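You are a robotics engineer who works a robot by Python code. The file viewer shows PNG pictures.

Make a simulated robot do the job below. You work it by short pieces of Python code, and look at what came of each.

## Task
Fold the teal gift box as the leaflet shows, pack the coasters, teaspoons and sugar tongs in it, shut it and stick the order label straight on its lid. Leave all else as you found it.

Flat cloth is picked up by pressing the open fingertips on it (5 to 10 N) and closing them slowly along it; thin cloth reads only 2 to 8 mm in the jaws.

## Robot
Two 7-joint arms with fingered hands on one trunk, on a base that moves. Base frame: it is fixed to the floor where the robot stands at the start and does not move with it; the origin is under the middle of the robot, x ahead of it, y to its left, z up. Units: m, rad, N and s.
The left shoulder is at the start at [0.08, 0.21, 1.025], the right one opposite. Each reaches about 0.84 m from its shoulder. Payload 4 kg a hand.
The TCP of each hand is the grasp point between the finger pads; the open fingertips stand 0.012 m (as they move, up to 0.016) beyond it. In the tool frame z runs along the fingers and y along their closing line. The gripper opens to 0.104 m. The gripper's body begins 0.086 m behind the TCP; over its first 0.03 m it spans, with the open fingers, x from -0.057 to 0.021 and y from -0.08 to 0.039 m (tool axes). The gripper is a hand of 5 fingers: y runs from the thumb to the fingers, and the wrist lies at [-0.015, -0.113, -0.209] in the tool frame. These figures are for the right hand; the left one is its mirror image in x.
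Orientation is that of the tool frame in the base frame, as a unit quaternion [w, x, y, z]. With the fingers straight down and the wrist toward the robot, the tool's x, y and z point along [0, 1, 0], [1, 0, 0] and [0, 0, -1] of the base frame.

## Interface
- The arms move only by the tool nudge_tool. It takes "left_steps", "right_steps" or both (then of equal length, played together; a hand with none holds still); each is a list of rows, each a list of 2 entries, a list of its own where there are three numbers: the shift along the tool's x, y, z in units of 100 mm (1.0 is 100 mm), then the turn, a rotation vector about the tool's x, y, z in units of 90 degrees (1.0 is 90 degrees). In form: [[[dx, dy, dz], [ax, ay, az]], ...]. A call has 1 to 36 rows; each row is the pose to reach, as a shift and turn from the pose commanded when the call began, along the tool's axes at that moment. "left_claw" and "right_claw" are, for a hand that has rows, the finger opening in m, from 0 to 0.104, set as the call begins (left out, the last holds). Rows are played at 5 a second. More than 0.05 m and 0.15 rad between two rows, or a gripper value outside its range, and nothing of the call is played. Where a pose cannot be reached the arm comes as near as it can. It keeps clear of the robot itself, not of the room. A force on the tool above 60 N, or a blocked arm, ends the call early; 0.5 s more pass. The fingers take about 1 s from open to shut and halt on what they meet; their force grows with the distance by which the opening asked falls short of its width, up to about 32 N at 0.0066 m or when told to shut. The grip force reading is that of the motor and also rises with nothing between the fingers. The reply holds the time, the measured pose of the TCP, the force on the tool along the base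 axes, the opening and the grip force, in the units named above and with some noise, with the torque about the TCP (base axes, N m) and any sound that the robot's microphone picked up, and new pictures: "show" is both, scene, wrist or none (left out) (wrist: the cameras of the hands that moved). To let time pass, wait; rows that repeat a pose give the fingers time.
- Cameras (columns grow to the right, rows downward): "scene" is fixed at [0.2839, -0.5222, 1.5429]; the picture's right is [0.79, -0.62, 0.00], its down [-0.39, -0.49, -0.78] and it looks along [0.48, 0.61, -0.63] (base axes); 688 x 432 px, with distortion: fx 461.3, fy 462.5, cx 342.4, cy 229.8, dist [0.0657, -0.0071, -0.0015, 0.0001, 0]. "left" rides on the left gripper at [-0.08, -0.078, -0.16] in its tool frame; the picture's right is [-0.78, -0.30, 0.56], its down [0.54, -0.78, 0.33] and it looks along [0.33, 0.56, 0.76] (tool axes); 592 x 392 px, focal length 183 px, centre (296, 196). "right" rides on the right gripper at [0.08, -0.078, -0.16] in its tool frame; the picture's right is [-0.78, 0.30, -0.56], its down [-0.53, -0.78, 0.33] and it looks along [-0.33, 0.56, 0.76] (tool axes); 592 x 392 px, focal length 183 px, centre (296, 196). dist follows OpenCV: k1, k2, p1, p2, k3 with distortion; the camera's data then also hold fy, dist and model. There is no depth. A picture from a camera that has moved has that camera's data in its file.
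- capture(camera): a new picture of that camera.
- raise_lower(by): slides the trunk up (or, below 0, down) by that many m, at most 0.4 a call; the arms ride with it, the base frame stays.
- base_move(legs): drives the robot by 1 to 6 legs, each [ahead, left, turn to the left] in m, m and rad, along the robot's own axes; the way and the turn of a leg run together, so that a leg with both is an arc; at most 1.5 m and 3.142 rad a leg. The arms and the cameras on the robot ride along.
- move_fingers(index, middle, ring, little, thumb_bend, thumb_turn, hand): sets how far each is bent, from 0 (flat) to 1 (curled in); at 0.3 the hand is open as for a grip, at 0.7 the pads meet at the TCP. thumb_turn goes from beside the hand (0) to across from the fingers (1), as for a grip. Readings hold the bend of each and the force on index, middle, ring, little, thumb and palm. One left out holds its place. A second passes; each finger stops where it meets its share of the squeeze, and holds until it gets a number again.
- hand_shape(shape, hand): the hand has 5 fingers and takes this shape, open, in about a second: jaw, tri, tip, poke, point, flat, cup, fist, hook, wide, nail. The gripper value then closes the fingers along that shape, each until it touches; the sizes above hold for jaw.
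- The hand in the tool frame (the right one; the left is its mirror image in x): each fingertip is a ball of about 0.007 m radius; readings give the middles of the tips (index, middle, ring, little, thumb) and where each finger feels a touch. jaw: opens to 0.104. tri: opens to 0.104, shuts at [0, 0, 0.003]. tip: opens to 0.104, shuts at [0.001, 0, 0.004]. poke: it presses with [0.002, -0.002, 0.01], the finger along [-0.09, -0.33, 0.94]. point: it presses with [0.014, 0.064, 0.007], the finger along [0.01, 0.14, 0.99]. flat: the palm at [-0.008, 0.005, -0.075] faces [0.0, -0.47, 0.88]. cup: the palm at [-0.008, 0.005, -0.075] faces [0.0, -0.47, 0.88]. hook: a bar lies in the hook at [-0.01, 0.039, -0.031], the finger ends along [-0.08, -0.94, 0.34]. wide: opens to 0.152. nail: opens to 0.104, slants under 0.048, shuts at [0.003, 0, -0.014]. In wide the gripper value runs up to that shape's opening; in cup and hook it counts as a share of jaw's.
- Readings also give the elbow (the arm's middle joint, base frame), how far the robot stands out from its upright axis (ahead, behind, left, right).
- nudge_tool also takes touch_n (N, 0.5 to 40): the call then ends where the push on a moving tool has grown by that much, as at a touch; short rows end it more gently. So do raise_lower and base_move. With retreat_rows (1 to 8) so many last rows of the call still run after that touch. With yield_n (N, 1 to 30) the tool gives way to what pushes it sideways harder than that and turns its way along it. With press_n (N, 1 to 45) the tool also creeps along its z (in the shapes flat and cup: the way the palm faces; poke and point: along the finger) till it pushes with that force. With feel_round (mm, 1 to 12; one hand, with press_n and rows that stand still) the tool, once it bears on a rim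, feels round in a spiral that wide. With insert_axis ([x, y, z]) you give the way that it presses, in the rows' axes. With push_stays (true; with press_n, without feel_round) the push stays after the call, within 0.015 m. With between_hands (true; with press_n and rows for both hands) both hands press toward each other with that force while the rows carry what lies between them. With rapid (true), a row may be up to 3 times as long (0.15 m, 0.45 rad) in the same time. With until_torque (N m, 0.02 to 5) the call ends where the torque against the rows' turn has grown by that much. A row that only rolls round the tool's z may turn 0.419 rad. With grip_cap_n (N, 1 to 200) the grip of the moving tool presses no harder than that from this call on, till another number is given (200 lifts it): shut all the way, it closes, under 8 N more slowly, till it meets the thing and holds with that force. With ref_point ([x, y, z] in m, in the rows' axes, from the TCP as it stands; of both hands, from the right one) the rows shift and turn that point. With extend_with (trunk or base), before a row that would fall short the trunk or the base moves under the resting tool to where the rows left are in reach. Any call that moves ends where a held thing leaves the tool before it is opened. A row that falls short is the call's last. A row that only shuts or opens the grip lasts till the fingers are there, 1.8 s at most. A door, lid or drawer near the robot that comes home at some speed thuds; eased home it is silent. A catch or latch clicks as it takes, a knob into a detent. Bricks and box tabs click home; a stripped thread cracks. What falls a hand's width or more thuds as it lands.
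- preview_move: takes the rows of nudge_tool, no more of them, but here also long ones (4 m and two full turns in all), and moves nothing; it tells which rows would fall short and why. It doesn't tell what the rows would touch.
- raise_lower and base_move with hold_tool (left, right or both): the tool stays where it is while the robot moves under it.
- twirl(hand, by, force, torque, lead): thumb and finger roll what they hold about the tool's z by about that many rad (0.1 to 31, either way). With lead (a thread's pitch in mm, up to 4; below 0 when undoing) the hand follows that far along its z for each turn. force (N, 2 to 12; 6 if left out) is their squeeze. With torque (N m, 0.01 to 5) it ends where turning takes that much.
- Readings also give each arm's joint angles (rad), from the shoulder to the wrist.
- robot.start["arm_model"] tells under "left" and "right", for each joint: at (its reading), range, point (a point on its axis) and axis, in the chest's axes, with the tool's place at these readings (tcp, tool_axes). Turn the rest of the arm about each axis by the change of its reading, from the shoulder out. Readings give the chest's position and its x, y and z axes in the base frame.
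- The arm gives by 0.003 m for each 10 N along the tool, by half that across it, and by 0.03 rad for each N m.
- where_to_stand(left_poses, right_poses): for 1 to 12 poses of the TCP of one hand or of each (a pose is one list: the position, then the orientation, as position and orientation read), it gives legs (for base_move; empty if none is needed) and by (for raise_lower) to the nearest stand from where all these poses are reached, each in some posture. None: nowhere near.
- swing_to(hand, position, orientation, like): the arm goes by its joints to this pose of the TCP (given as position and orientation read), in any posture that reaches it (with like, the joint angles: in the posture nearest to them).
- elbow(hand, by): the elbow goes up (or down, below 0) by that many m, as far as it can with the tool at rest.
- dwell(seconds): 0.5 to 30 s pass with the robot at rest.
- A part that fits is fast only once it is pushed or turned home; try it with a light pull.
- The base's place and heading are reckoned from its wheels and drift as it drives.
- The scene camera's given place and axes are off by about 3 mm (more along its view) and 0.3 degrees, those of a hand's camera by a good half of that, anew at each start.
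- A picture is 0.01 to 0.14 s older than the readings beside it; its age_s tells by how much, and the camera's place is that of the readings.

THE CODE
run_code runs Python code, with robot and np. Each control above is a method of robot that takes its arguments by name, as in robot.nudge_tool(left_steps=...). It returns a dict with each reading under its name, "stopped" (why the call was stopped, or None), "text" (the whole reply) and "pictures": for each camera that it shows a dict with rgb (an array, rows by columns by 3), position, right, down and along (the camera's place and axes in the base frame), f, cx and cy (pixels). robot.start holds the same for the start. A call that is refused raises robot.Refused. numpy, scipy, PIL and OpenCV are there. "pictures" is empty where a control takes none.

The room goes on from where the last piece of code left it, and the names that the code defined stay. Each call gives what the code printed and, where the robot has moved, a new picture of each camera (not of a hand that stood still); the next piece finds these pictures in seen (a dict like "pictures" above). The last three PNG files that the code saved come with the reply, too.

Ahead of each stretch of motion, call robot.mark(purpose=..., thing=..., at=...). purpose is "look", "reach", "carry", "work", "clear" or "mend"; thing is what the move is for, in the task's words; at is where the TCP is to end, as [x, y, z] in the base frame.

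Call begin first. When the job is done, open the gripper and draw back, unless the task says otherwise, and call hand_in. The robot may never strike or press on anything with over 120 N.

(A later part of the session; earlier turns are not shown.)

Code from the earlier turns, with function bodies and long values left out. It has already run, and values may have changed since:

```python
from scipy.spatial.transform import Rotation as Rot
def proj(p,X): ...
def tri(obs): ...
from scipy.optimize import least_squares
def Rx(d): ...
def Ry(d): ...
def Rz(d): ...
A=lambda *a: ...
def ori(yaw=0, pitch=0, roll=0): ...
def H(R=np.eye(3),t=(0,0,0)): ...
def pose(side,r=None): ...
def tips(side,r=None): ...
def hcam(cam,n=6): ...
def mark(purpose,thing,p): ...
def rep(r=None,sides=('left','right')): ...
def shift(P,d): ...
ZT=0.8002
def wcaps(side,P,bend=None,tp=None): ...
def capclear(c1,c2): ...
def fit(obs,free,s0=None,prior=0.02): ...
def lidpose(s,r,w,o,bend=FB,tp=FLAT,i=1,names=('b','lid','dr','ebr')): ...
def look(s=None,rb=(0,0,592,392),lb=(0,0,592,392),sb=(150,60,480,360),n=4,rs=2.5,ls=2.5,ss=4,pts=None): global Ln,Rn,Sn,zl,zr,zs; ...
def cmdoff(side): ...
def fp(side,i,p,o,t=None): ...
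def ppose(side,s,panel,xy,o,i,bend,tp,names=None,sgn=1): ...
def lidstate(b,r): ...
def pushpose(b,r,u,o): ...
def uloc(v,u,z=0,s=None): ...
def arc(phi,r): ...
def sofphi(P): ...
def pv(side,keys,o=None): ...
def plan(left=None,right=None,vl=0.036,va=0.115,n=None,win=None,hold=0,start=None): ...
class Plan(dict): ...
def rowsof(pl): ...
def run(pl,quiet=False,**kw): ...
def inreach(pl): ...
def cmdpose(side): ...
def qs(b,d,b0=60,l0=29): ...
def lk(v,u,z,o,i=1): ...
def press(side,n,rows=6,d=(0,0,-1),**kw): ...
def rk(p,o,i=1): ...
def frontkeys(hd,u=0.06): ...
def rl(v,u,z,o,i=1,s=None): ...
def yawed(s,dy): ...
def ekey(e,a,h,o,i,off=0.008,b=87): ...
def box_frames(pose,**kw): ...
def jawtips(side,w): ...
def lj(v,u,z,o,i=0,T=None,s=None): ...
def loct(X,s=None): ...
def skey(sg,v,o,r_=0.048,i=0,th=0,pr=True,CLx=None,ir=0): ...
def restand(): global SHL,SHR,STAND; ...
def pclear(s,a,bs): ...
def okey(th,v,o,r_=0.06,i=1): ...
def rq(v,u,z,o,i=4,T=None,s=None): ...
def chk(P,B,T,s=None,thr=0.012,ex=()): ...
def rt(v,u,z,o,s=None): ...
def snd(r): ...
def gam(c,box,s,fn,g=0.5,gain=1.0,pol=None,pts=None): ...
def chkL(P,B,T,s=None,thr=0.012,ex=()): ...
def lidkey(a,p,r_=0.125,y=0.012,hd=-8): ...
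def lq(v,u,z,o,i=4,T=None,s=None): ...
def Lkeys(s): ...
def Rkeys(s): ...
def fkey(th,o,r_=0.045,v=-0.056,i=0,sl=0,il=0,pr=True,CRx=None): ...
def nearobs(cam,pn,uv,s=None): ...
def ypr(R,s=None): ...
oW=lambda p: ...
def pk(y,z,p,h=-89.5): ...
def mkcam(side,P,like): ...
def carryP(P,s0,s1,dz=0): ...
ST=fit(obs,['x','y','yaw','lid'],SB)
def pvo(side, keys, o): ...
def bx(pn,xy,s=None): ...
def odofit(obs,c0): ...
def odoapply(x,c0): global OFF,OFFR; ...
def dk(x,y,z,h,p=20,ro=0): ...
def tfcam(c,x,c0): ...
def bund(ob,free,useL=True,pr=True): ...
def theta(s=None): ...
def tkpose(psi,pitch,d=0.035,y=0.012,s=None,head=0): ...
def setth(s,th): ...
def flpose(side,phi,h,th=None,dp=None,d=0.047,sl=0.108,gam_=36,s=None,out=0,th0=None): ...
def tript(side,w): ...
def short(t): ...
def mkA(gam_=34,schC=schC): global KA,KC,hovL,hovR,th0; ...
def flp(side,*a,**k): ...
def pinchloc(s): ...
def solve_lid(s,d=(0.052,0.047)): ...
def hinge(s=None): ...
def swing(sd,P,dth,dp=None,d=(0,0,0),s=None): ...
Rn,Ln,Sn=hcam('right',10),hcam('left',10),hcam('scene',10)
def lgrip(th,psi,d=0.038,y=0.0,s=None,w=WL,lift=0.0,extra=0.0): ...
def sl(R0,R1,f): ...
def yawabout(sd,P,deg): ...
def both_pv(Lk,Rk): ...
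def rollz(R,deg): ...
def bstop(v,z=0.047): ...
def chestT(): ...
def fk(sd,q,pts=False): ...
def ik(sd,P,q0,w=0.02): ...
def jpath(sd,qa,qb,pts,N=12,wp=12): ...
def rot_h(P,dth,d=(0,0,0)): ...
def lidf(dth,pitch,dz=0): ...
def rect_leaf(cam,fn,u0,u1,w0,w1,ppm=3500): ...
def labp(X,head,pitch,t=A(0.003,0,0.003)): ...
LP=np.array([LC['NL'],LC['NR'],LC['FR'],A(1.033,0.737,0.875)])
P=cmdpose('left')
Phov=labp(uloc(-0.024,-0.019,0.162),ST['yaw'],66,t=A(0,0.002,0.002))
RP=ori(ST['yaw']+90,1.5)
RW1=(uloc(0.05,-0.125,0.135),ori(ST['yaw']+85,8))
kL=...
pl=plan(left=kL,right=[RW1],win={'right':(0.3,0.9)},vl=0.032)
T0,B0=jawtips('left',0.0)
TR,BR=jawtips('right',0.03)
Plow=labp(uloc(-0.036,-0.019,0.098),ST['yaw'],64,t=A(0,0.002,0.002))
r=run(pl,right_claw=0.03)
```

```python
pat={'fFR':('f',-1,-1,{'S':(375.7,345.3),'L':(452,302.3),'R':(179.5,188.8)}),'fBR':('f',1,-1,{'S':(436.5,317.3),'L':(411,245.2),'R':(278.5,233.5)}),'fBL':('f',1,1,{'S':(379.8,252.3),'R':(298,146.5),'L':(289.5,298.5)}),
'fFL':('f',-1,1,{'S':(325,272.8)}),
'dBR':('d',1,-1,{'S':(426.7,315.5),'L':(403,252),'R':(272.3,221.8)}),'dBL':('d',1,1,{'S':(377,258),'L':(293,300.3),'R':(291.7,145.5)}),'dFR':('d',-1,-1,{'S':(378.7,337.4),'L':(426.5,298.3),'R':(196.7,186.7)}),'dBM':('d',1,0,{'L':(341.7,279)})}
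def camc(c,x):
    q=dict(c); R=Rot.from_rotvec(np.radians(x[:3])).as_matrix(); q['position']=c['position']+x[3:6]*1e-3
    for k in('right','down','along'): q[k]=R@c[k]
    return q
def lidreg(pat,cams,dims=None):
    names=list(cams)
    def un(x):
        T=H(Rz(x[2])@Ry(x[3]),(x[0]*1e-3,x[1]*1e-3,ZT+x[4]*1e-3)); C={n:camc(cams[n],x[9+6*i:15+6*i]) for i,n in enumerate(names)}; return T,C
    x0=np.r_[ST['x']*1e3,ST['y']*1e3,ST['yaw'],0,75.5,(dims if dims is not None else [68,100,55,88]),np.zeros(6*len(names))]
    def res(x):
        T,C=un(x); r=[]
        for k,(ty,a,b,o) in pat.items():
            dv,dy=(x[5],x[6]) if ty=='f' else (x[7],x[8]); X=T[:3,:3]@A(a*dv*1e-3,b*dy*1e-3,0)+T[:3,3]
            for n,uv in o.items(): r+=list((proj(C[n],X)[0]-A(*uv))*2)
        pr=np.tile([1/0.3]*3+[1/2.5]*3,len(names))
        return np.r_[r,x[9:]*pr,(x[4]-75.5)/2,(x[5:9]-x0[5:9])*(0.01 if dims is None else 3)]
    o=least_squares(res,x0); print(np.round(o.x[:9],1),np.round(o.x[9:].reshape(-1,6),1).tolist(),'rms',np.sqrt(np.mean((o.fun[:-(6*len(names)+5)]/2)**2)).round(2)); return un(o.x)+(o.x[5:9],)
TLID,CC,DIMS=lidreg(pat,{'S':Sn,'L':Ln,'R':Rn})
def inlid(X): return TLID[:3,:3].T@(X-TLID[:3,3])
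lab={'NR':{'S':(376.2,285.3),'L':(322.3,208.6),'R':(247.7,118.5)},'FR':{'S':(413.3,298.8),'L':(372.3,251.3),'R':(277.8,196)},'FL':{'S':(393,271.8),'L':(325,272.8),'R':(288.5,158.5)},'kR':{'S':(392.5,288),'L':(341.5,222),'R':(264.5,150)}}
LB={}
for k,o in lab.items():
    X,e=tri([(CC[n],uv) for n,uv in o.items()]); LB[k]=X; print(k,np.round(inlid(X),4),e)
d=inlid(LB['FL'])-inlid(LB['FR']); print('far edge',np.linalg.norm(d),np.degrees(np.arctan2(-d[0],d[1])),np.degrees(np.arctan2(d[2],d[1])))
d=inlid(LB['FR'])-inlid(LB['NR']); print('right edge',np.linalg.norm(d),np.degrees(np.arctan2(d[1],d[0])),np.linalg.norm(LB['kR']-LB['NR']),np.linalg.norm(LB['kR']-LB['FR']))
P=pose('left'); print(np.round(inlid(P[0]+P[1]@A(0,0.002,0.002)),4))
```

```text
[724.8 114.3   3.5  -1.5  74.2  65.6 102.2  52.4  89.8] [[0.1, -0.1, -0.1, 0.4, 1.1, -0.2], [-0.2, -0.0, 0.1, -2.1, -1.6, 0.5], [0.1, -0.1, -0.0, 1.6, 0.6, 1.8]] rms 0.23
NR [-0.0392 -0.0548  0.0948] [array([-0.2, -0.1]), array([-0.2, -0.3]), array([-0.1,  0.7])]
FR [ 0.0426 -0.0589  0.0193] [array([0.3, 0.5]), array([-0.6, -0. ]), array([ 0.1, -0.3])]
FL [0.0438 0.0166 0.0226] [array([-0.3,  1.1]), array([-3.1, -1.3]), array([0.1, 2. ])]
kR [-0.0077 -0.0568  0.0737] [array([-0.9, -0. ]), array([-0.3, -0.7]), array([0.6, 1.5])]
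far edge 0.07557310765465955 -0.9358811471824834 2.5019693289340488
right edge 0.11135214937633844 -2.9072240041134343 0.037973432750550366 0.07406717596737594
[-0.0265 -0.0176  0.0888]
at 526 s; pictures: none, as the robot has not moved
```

```python
LW,LL=0.0756,0.113
def labmodel(x):
    R=TLID[:3,:3]@Rz(x[3])@Ry(x[4])@Rx(x[5]); o=TLID[:3,3]+TLID[:3,:3]@(x[:3]*1e-3)
    pts=[o]; a=0
    for b in(0,x[6],x[7]):
        a+=b; pts.append(pts[-1]+R@Ry(a)@A(LL/3,0,0))
    w=R[:,1]*LW/2; pts=np.array(pts); return pts+w,pts-w,R
def segd(c,Xs,uv):
    U=proj(c,Xs); best=None
    for a,b in zip(U,U[1:]):
        t=np.clip((uv-a)@(b-a)/((b-a)@(b-a)),0,1); d=uv-(a+t*(b-a)); sg=np.sign((b-a)[0]*d[1]-(b-a)[1]*d[0])*np.linalg.norm(d)
        if best is None or abs(sg)<abs(best): best=sg
    return best
def labfit(CC,corn,edges,x0):
    def res(x):
        Lf,Rt,R=labmodel(x); K={'NR':Rt[0],'FR':Rt[3],'FL':Lf[3],'NL':Lf[0]}; E={'r':Rt,'l':Lf,'n':np.array([Rt[0],Lf[0]]),'f':np.array([Rt[3],Lf[3]])}; r=[]
        for n,k,uv in corn: r+=list(proj(CC[n],K[k])[0]-A(*uv))
        for n,k,uv in edges: r.append(segd(CC[n],E[k],A(*uv)))
        return np.r_[r,0.01*(x[6:]-x0[6:])]
    o=least_squares(res,x0,loss='soft_l1'); print(np.round(o.x,1),np.round(o.fun[:-2],1))
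    Lf,Rt,R=labmodel(o.x); w=TLID[:3,:3].T@R[:,1]
    print('far centre',np.round(inlid((Lf[3]+Rt[3])/2),4),'near centre',np.round(inlid((Lf[0]+Rt[0])/2),4),'width axis: yaw %.1f roll %.1f'%(np.degrees(np.arctan2(-w[0],w[1])),np.degrees(np.arcsin(w[2]))))
    return o.x
corn=[(n,k,lab[k][n]) for k in('NR','FR') for n in 'SLR']+[('L','FL',lab['FL']['L'])]
edges=[('L','r',(341.5,222)),('L','r',(357,236.5)),('L','l',(293.5,252.7)),('L','l',(310,262.5)),('L','n',(304,219.3)),('R','r',(264.5,150)),('R','r',(272.5,175)),('R','n',(256.5,110)),('R','l',(277,118.7)),('R','l',(283,126.5)),('R','l',(286.7,142)),('S','r',(392.5,288)),('S','n',(371,278)),('S','l',(375,262.2)),('S','l',(388,269))]
XL=labfit(CC,corn,edges,A(-39,-17,95,0,33,0,10,3))
Lf,Rt,R=labmodel(XL); pol={'lab':np.r_[Lf,Rt[::-1]]}
gam(CC['S'],(360,240,450,330),10,'s.png',g=0.8,gain=2.0,pol=pol)
gam(CC['L'],(270,195,400,295),9,'l.png',g=0.7,gain=2.0,pol=pol)
gam(CC['R'],(220,95,315,210),9,'r.png',g=0.8,gain=1.5,pol=pol)
```

```text
[-36.6 -16.7  94.9  -3.5  34.3   0.2   9.9   5.5] [-0.2 -0.3 -0.4 -0.1  0.3  0.7  0.7  0.9  0.1  0.2  0.2  0.4 -0.7 -0.1 -0.2  0.2 -0.  -0.   0.1 -0.1  0.5  1.1  3.6 -0.2 -0.3 -0.4 -0.1 -0.4 -0.4]
far centre [ 0.0457 -0.0216  0.0186] near centre [-0.0366 -0.0167  0.0949] width axis: yaw -3.6 roll 0.2
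at 526 s; pictures: s.png, l.png, r.png
```

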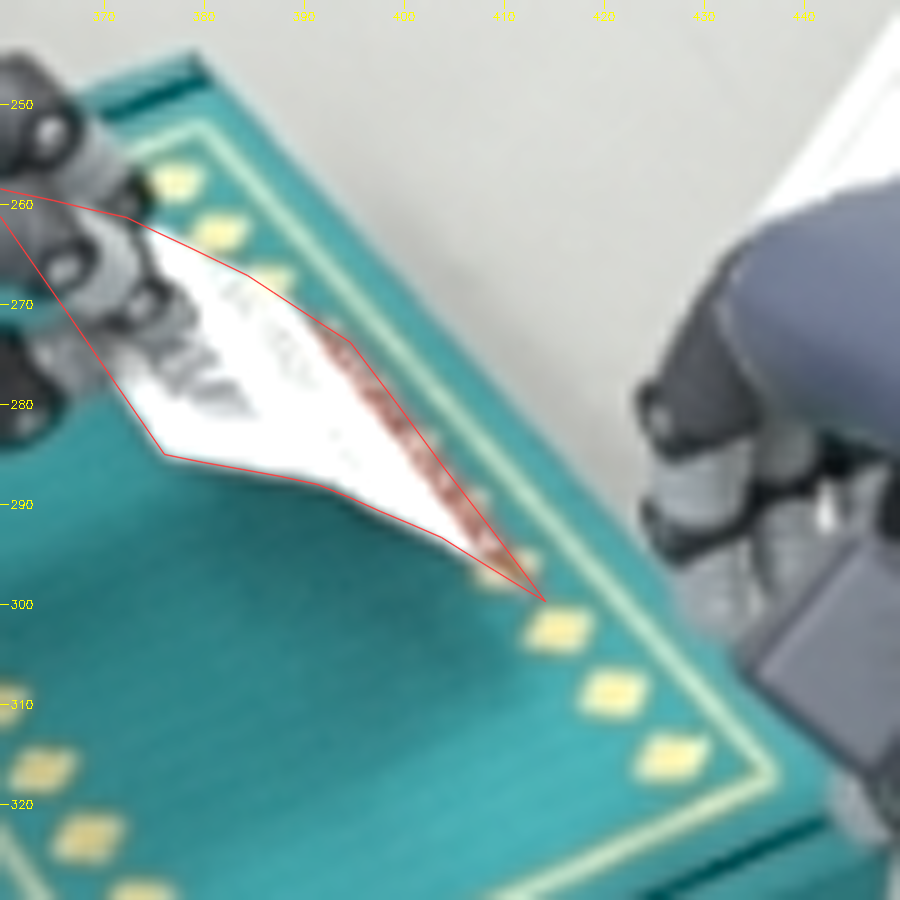

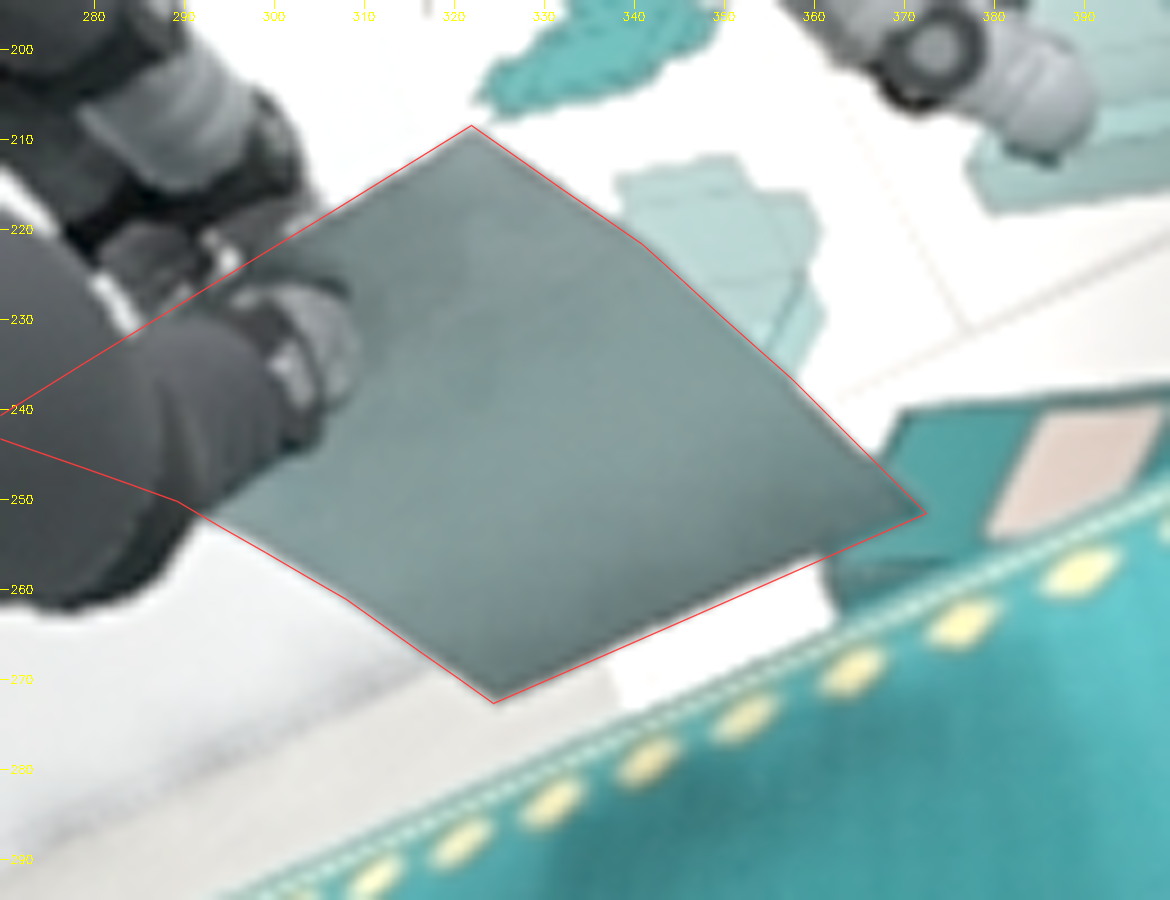

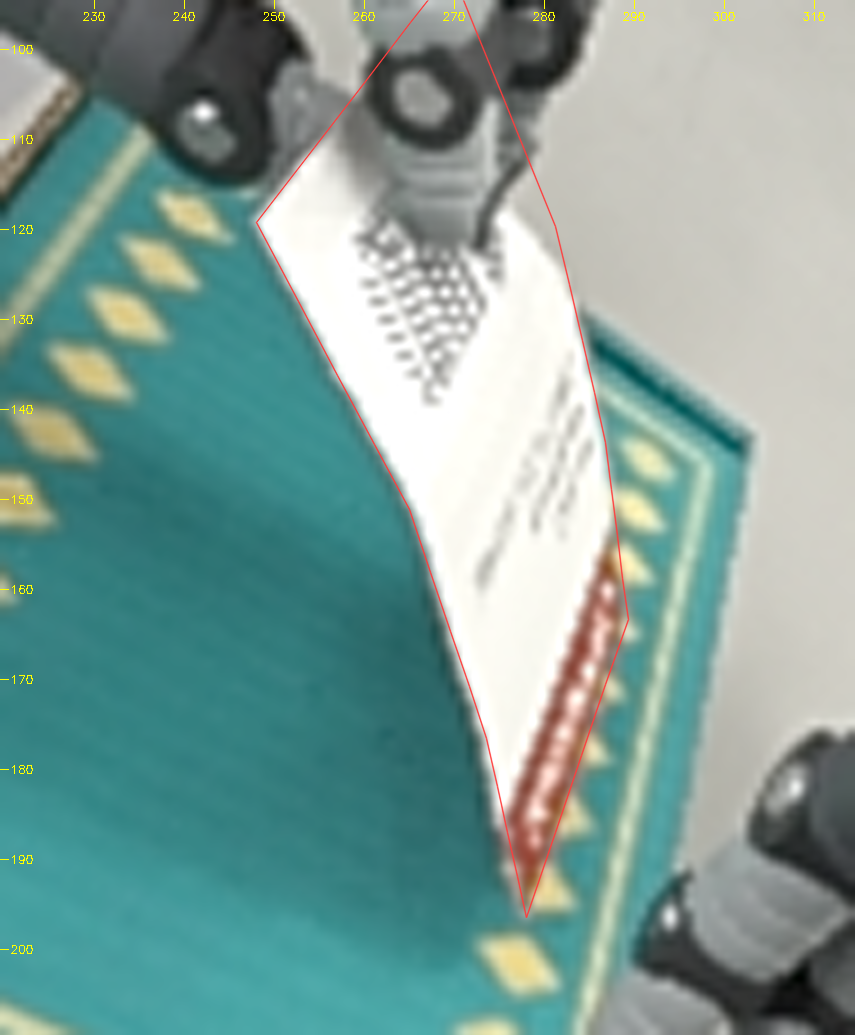

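```python
def lidp(v,y,z): return TLID[:3,:3]@A(v,y,z)+TLID[:3,3]
P=pose('left'); Lf,Rt,R=labmodel(XL); Fc=(Lf[3]+Rt[3])/2
Rc=Rz(3.4); Q=(lidp(0.0555,-0.019,0.004)+Rc@(P[0]-Fc),Rc@P[1])
print(np.round(Q[0]-P[0],4))
pl=plan(left=[Q],n=4); assert inreach(pl)
r=run(pl)
Rn,Ln,Sn=hcam('right',6),hcam('left',6),hcam('scene',6)
P2=pose('left'); Rm=P2[1]@P[1].T; pol={'lab':(np.r_[Lf,Rt[::-1]]-P[0])@Rm.T+P2[0],'tgt':np.array([lidp(a*0.0565-0.001,-0.019+b*0.0378,0) for a,b in[(1,1),(1,-1),(-1,-1),(-1,1)]]),'fr':np.array([lidp(a*DIMS[0]/1e3,b*DIMS[1]/1e3,0) for a,b in[(1,1),(1,-1),(-1,-1),(-1,1)]])}
CX={'S':[0.1,-0.1,-0.1,0.4,1.1,-0.2],'L':[-0.2,0,0.1,-2.1,-1.6,0.5],'R':[0.1,-0.1,0,1.6,0.6,1.8]}
def cc(): return {'S':camc(Sn,A(*CX['S'])),'L':camc(Ln,A(*CX['L'])),'R':camc(Rn,A(*CX['R']))}
CC=cc()
gam(CC['S'],(340,240,450,355),9,'s.png',g=0.8,gain=2.0,pol=pol)
gam(CC['L'],(270,195,465,345),7,'l.png',g=0.7,gain=2.0,pol=pol)
gam(CC['R'],(170,100,315,245),8,'r.png',g=0.8,gain=1.5,pol=pol)
```

```text
[ 0.0102 -0.0013 -0.0143]
t 527.6 stopped: None []
left p [0.7056 0.0941 0.947 ] F [ 0.1  0.5 -0.8] ff [5.1, 2.0, 0.0, 0.1, 6.7, 0.0] bend [0.71, 0.7, 0.71, 0.71, 0.72, 1.0] w 0.0022 q [ 1.34 -0.33 -2.17  1.89 -1.74 -0.82  1.12]
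["left joints allow a turn about the tool's z of: [0.524, -2.618]"]
 err left [ 0.8  0.7 -0.1] mm [-0.   0.  -0.5] rows 4
Traceback (most recent call last):
  File "code264", line 12, in <module>
    gam(CC['S'],(340,240,450,355),9,'s.png',g=0.8,gain=2.0,pol=pol)
    ~~~^^^^^^^^^^^^^^^^^^^^^^^^^^^^^^^^^^^^^^^^^^^^^^^^^^^^^^^^^^^^
  File "code128", line 4, in gam
    c2=dict(c); im=np.asarray(c['rgb'],float)/255; c2['rgb']=np.clip((im*gain)**g*255,0,255); over(c2,box,s,fn,pol,gain=1.0,pts=pts)
                                                                                              ~~~~^^^^^^^^^^^^^^^^^^^^^^^^^^^^^^^^^^
  File "code12", line 13, in over
    if ((l-p['position'])@p['along']).min()>0.02: L.append(proj(p,l))
                                                           ~~~~^^^^^
  File "code2", line 18, in proj
    Xc=(X-p['position'])@Rc(p).T
                         ~~^^^
TypeError: 'numpy.ndarray' object is not callable
at 528 s; pictures: scene, left
```

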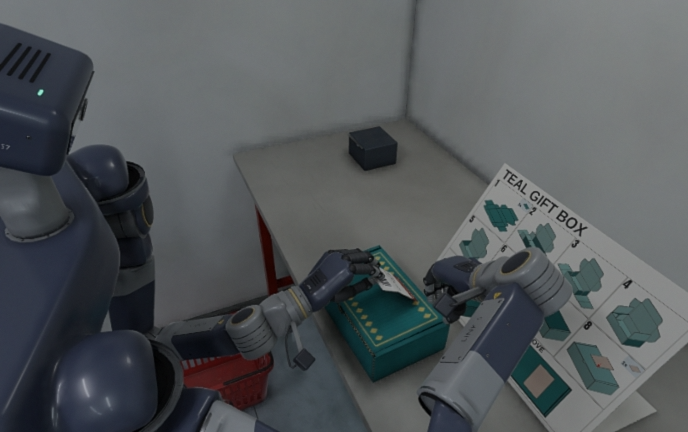

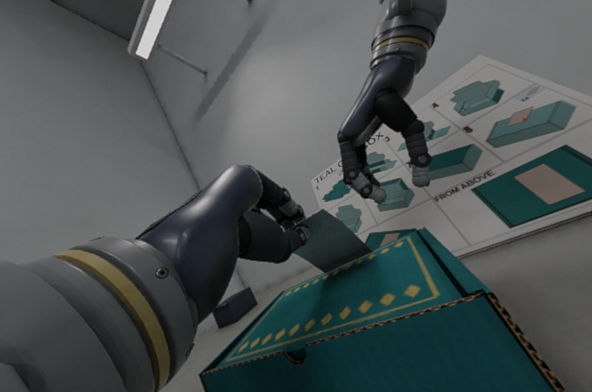

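```python
def Rc(p): return np.array([p['right'],p['down'],p['along']],float)
gam(CC['S'],(340,240,450,355),9,'s.png',g=0.8,gain=2.0,pol=pol)
gam(CC['L'],(270,195,465,345),7,'l.png',g=0.7,gain=2.0,pol=pol)
gam(CC['R'],(170,100,315,245),8,'r.png',g=0.8,gain=1.5,pol=pol)
print(np.round([inlid(x) for x in pol['lab'][[3,4]]],4))
```

```text
[[ 0.0568  0.0187  0.004 ]
 [ 0.0559 -0.0569  0.0037]]
at 528 s; pictures: s.png, l.png, r.png
```

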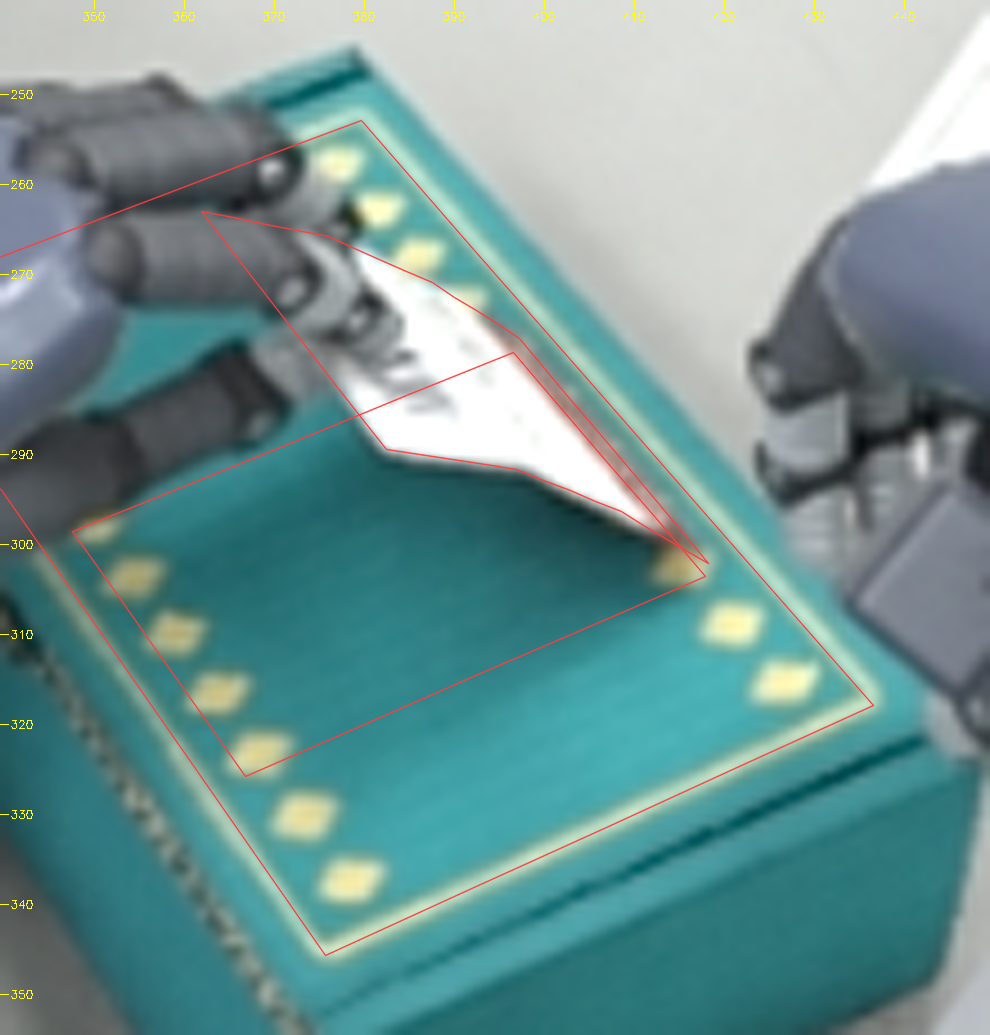

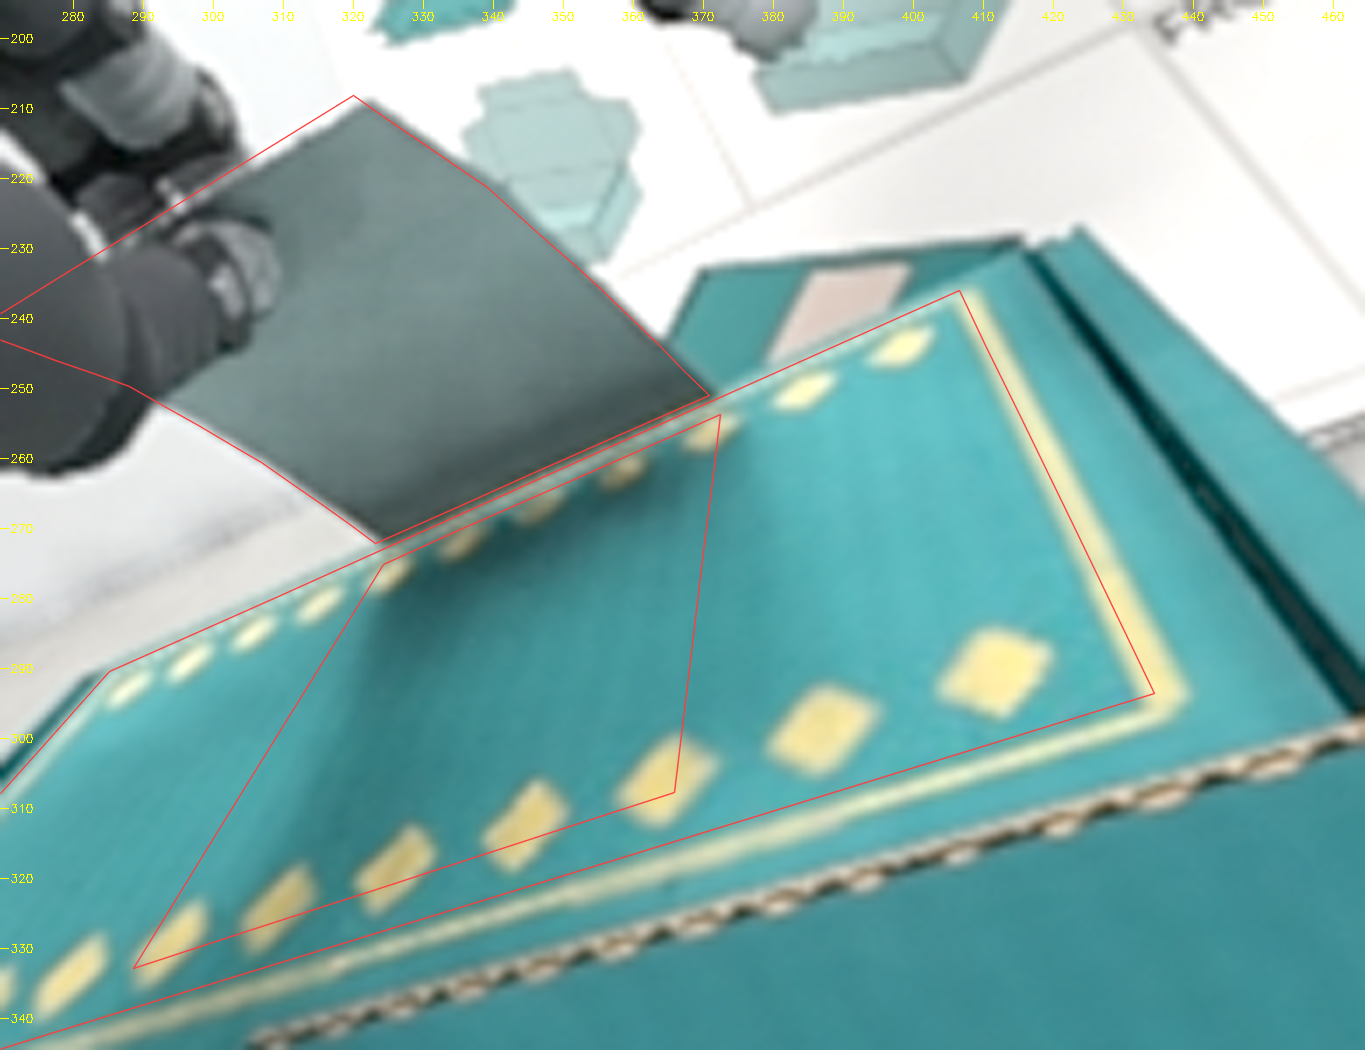

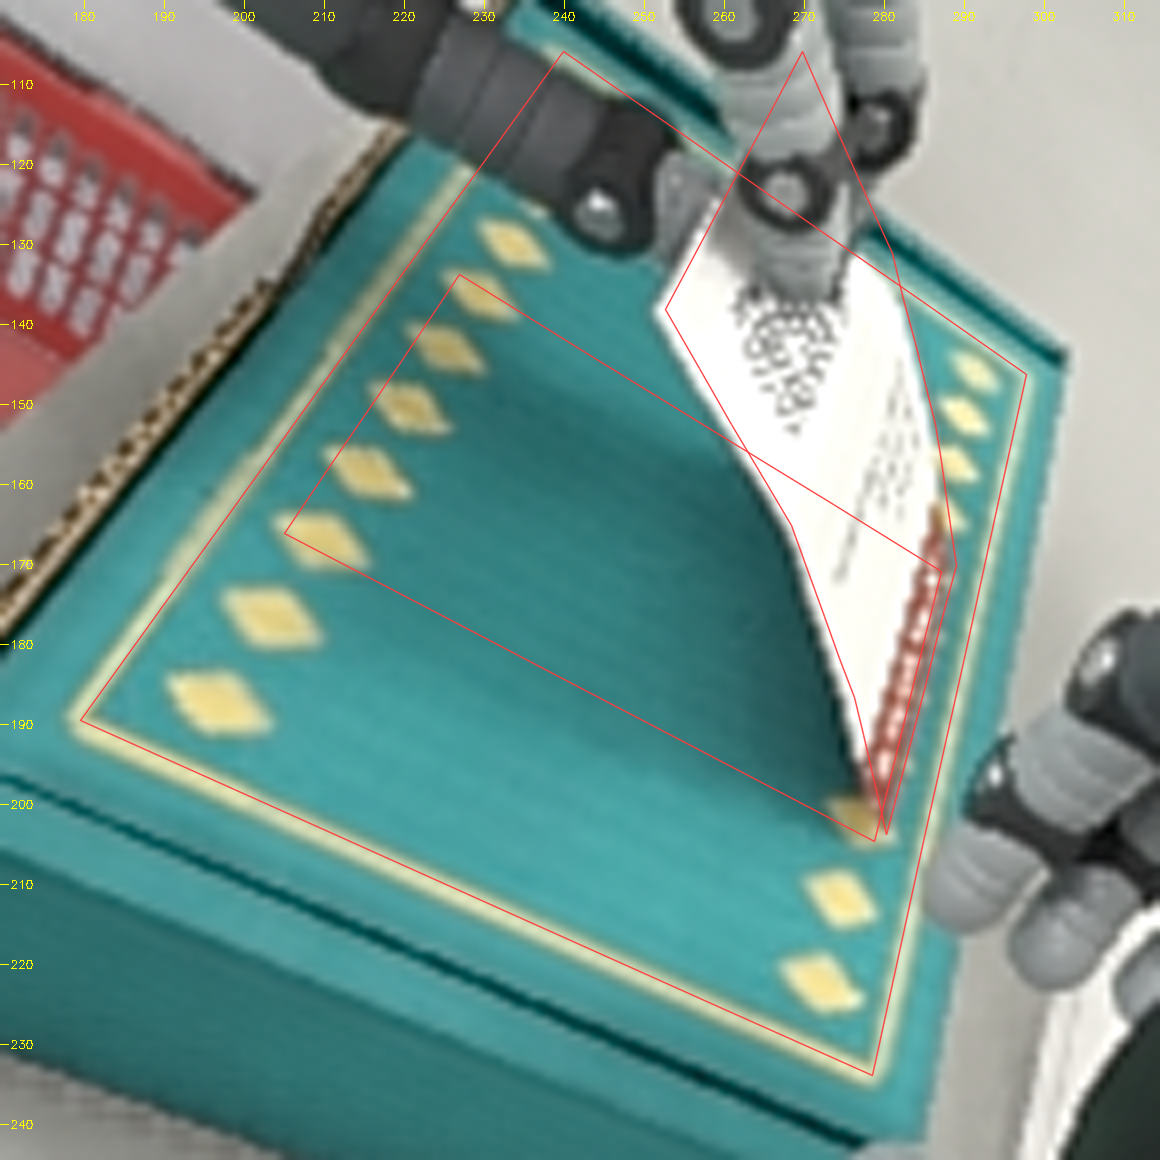

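```python
rep()
print(pose('left'), ypr(pose('left')[1]), pose('right'), ypr(pose('right')[1]))
print(cmdpose('left'))
print('tips L lid', np.round([inlid(t) for t in tips('left')],4))
print(pol.keys(), DIMS)
Rn,Ln,Sn=hcam('right',4),hcam('left',4),hcam('scene',4)
CC=cc()
gam(CC['S'],(150,60,480,360),3.5,'a.png',0.8,1.0,pol)
gam(CC['R'],(0,0,592,392),2.2,'b.png',0.8,1.0,pol)
gam(CC['L'],(0,0,592,392),2.2,'c.png',0.8,1.0,pol)
```

```text
t 527.6 stopped: None []
left p [0.7056 0.0941 0.947 ] F [ 0.1  0.5 -0.8] ff [5.1, 2.0, 0.0, 0.1, 6.7, 0.0] bend [0.71, 0.7, 0.71, 0.71, 0.72, 1.0] w 0.0022 q [ 1.34 -0.33 -2.17  1.89 -1.74 -0.82  1.12]
right p [ 0.7779 -0.0093  0.935 ] F [-0.4 -0.4  1.2] ff [0.1, 0.1, 0.0, 0.0, 0.0, 0.0] bend [0.59, 0.59, 0.58, 0.58, 0.59, 1.0] w 0.029 q [ 0.64  1.6  -1.35  1.09 -0.95  1.4   2.05]
["left joints allow a turn about the tool's z of: [0.524, -2.618]"]
(array([0.7056, 0.0941, 0.947 ]), array([[-0.1162,  0.4016,  0.9084],
       [ 0.9932,  0.0496,  0.1051],
       [-0.0028,  0.9145, -0.4047]])) [ 3.3 66.1 -0.2] (array([ 0.7779, -0.0093,  0.935 ]), array([[-0.9995,  0.0314,  0.0071],
       [ 0.0321,  0.9883,  0.149 ],
       [-0.0024,  0.1491, -0.9888]])) [84.8  8.6 -0.1]
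(array([0.7052, 0.0924, 0.9478]), array([[-0.1587,  0.4774,  0.8642],
       [ 0.9869,  0.1036,  0.124 ],
       [-0.0303,  0.8726, -0.4876]]))
tips L lid [[-0.0137 -0.0255  0.0775]
 [-0.0134 -0.0071  0.0787]
 [-0.0187  0.0079  0.0777]
 [-0.0289  0.0236  0.0837]
 [-0.0184 -0.0195  0.0683]]
dict_keys(['lab', 'tgt', 'fr']) [ 65.5674 102.229   52.4219  89.8061]
at 528 s; pictures: scene, a.png, b.png, c.png
```

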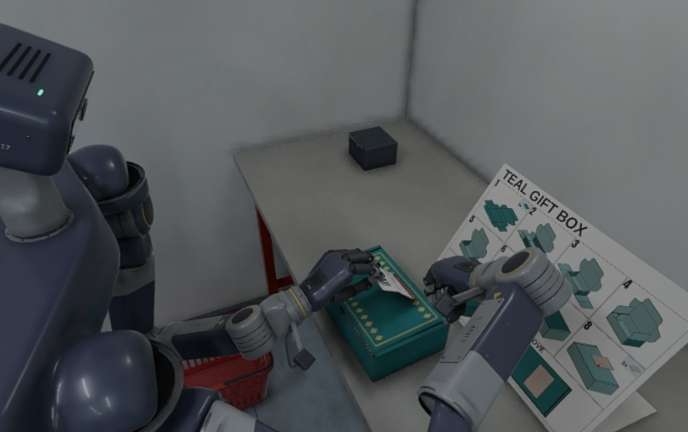

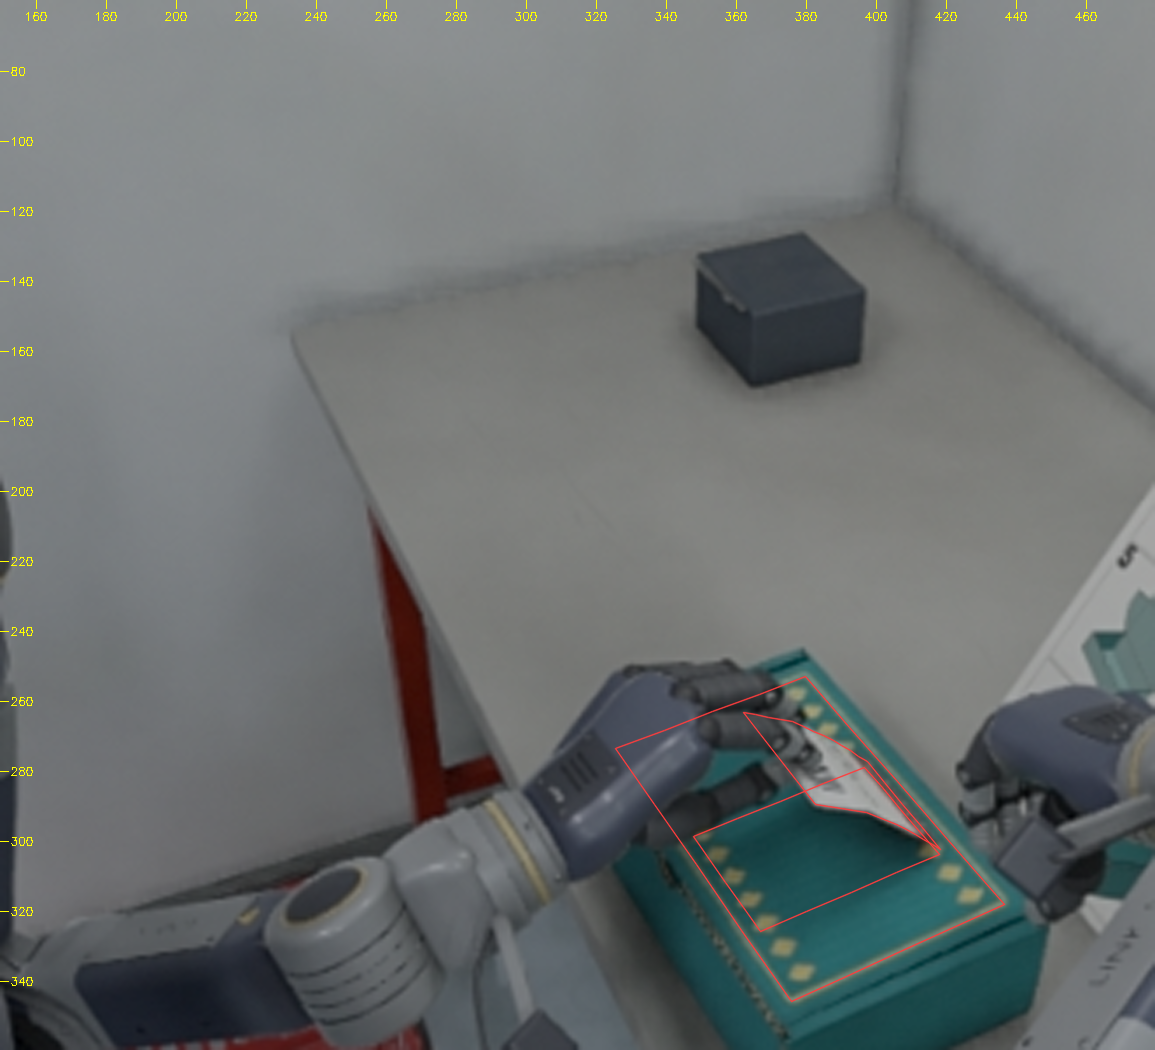

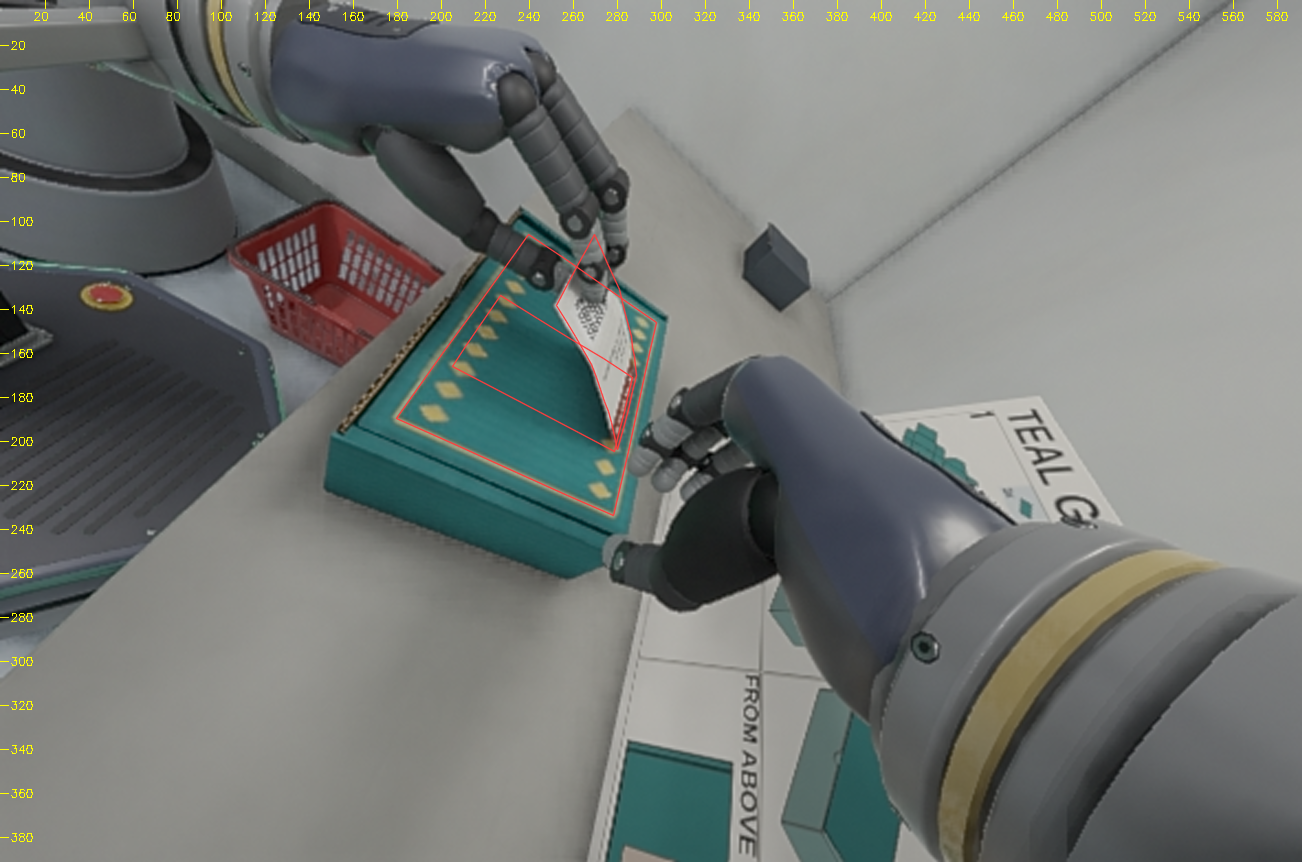

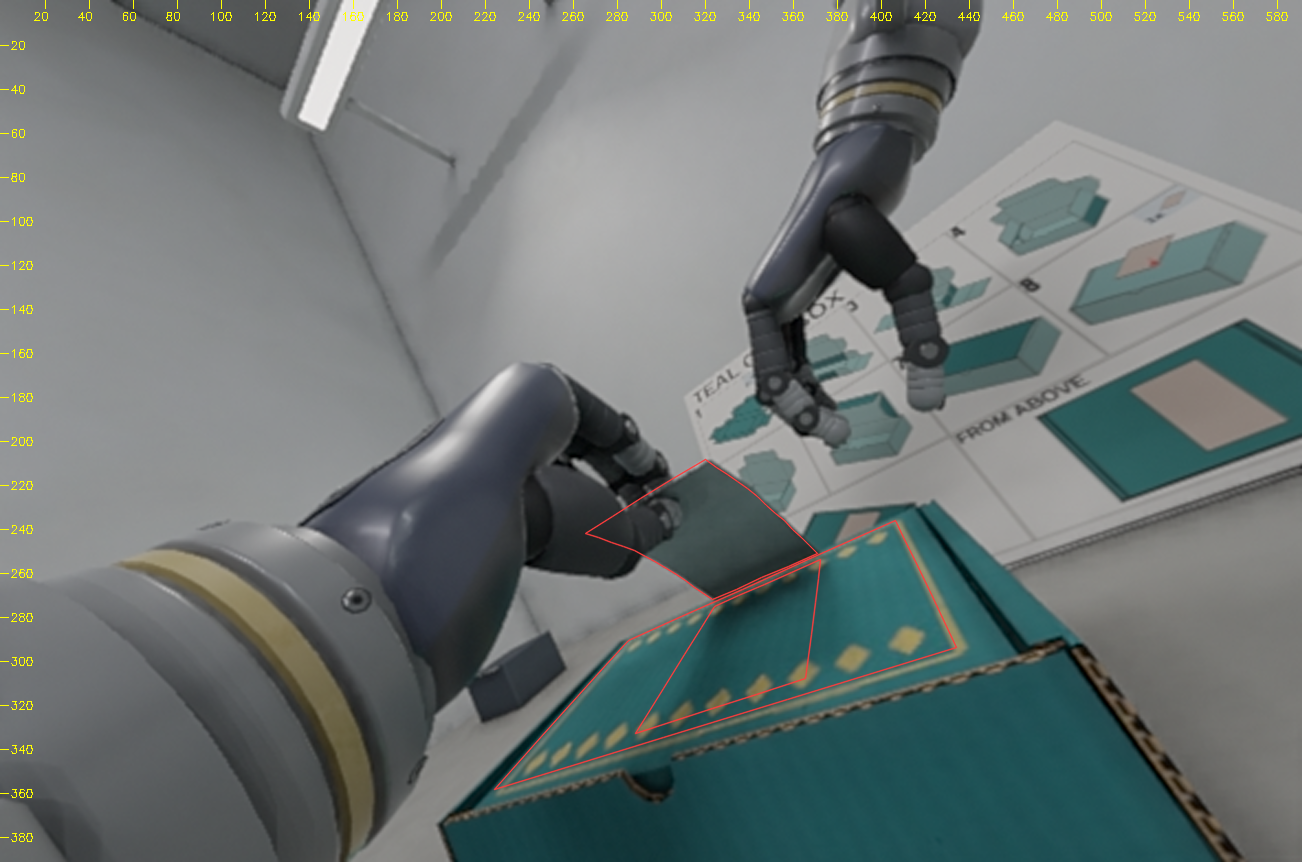

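```python
P0=pose('left'); tp=A(0,0.002,0.002)
pp0=inlid(P0[0]+P0[1]@tp); print('pinch now',np.round(pp0,4))
RL0=P0[1]
def lp_(v,h,y=None,R=None):
    R=RL0 if R is None else R
    return (lidp(v,pp0[1] if y is None else y,h)-R@tp,R)
keys=[lp_(pp0[0]-0.001,pp0[2]-0.005),lp_(-0.028,0.0565),lp_(-0.036,0.04)]
pl=plan(left=keys,n=9)
for P in pl['left']: print(np.round(inlid(P[0]+P[1]@tp),4))
assert inreach(pl)
mark('carry','order label',keys[-1][0])
r=run(pl,touch_n=6)
Rn,Ln,Sn=hcam('right',4),hcam('left',4),hcam('scene',4)
CC=cc(); pol2={k:pol[k] for k in ('tgt','fr')}
gam(CC['S'],(300,230,460,360),7,'a.png',0.8,1.0,pol2)
gam(CC['R'],(150,70,330,260),6,'b.png',0.8,1.0,pol2)
gam(CC['L'],(180,170,500,392),4,'c.png',0.8,1.0,pol2)
```

```text
pinch now [-0.0159 -0.0188  0.0741]
[-0.0161 -0.0188  0.0725]
[-0.0172 -0.0188  0.0682]
[-0.0205 -0.0188  0.0639]
[-0.0249 -0.0188  0.06  ]
[-0.0285 -0.0188  0.0557]
[-0.0313 -0.0188  0.0509]
[-0.0338 -0.0188  0.0459]
[-0.0355 -0.0188  0.0415]
[-0.036  -0.0188  0.04  ]
t 529.9 stopped: None []
left p [0.6848 0.0928 0.9115] F [ 1.3  0.3 -0.4] ff [5.3, 2.0, 0.0, 0.0, 6.7, 0.0] bend [0.71, 0.7, 0.71, 0.71, 0.71, 1.0] w 0.0021 q [ 1.22 -0.19 -2.17  1.86 -1.76 -0.98  1.25]
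["left joints allow a turn about the tool's z of: [0.698, -2.443]"]
 err left [-1.6 -0.1 -0.9] mm [ 0.1 -0.3  0. ] rows 9
at 530 s; pictures: scene, left, a.png, b.png, c.png
```

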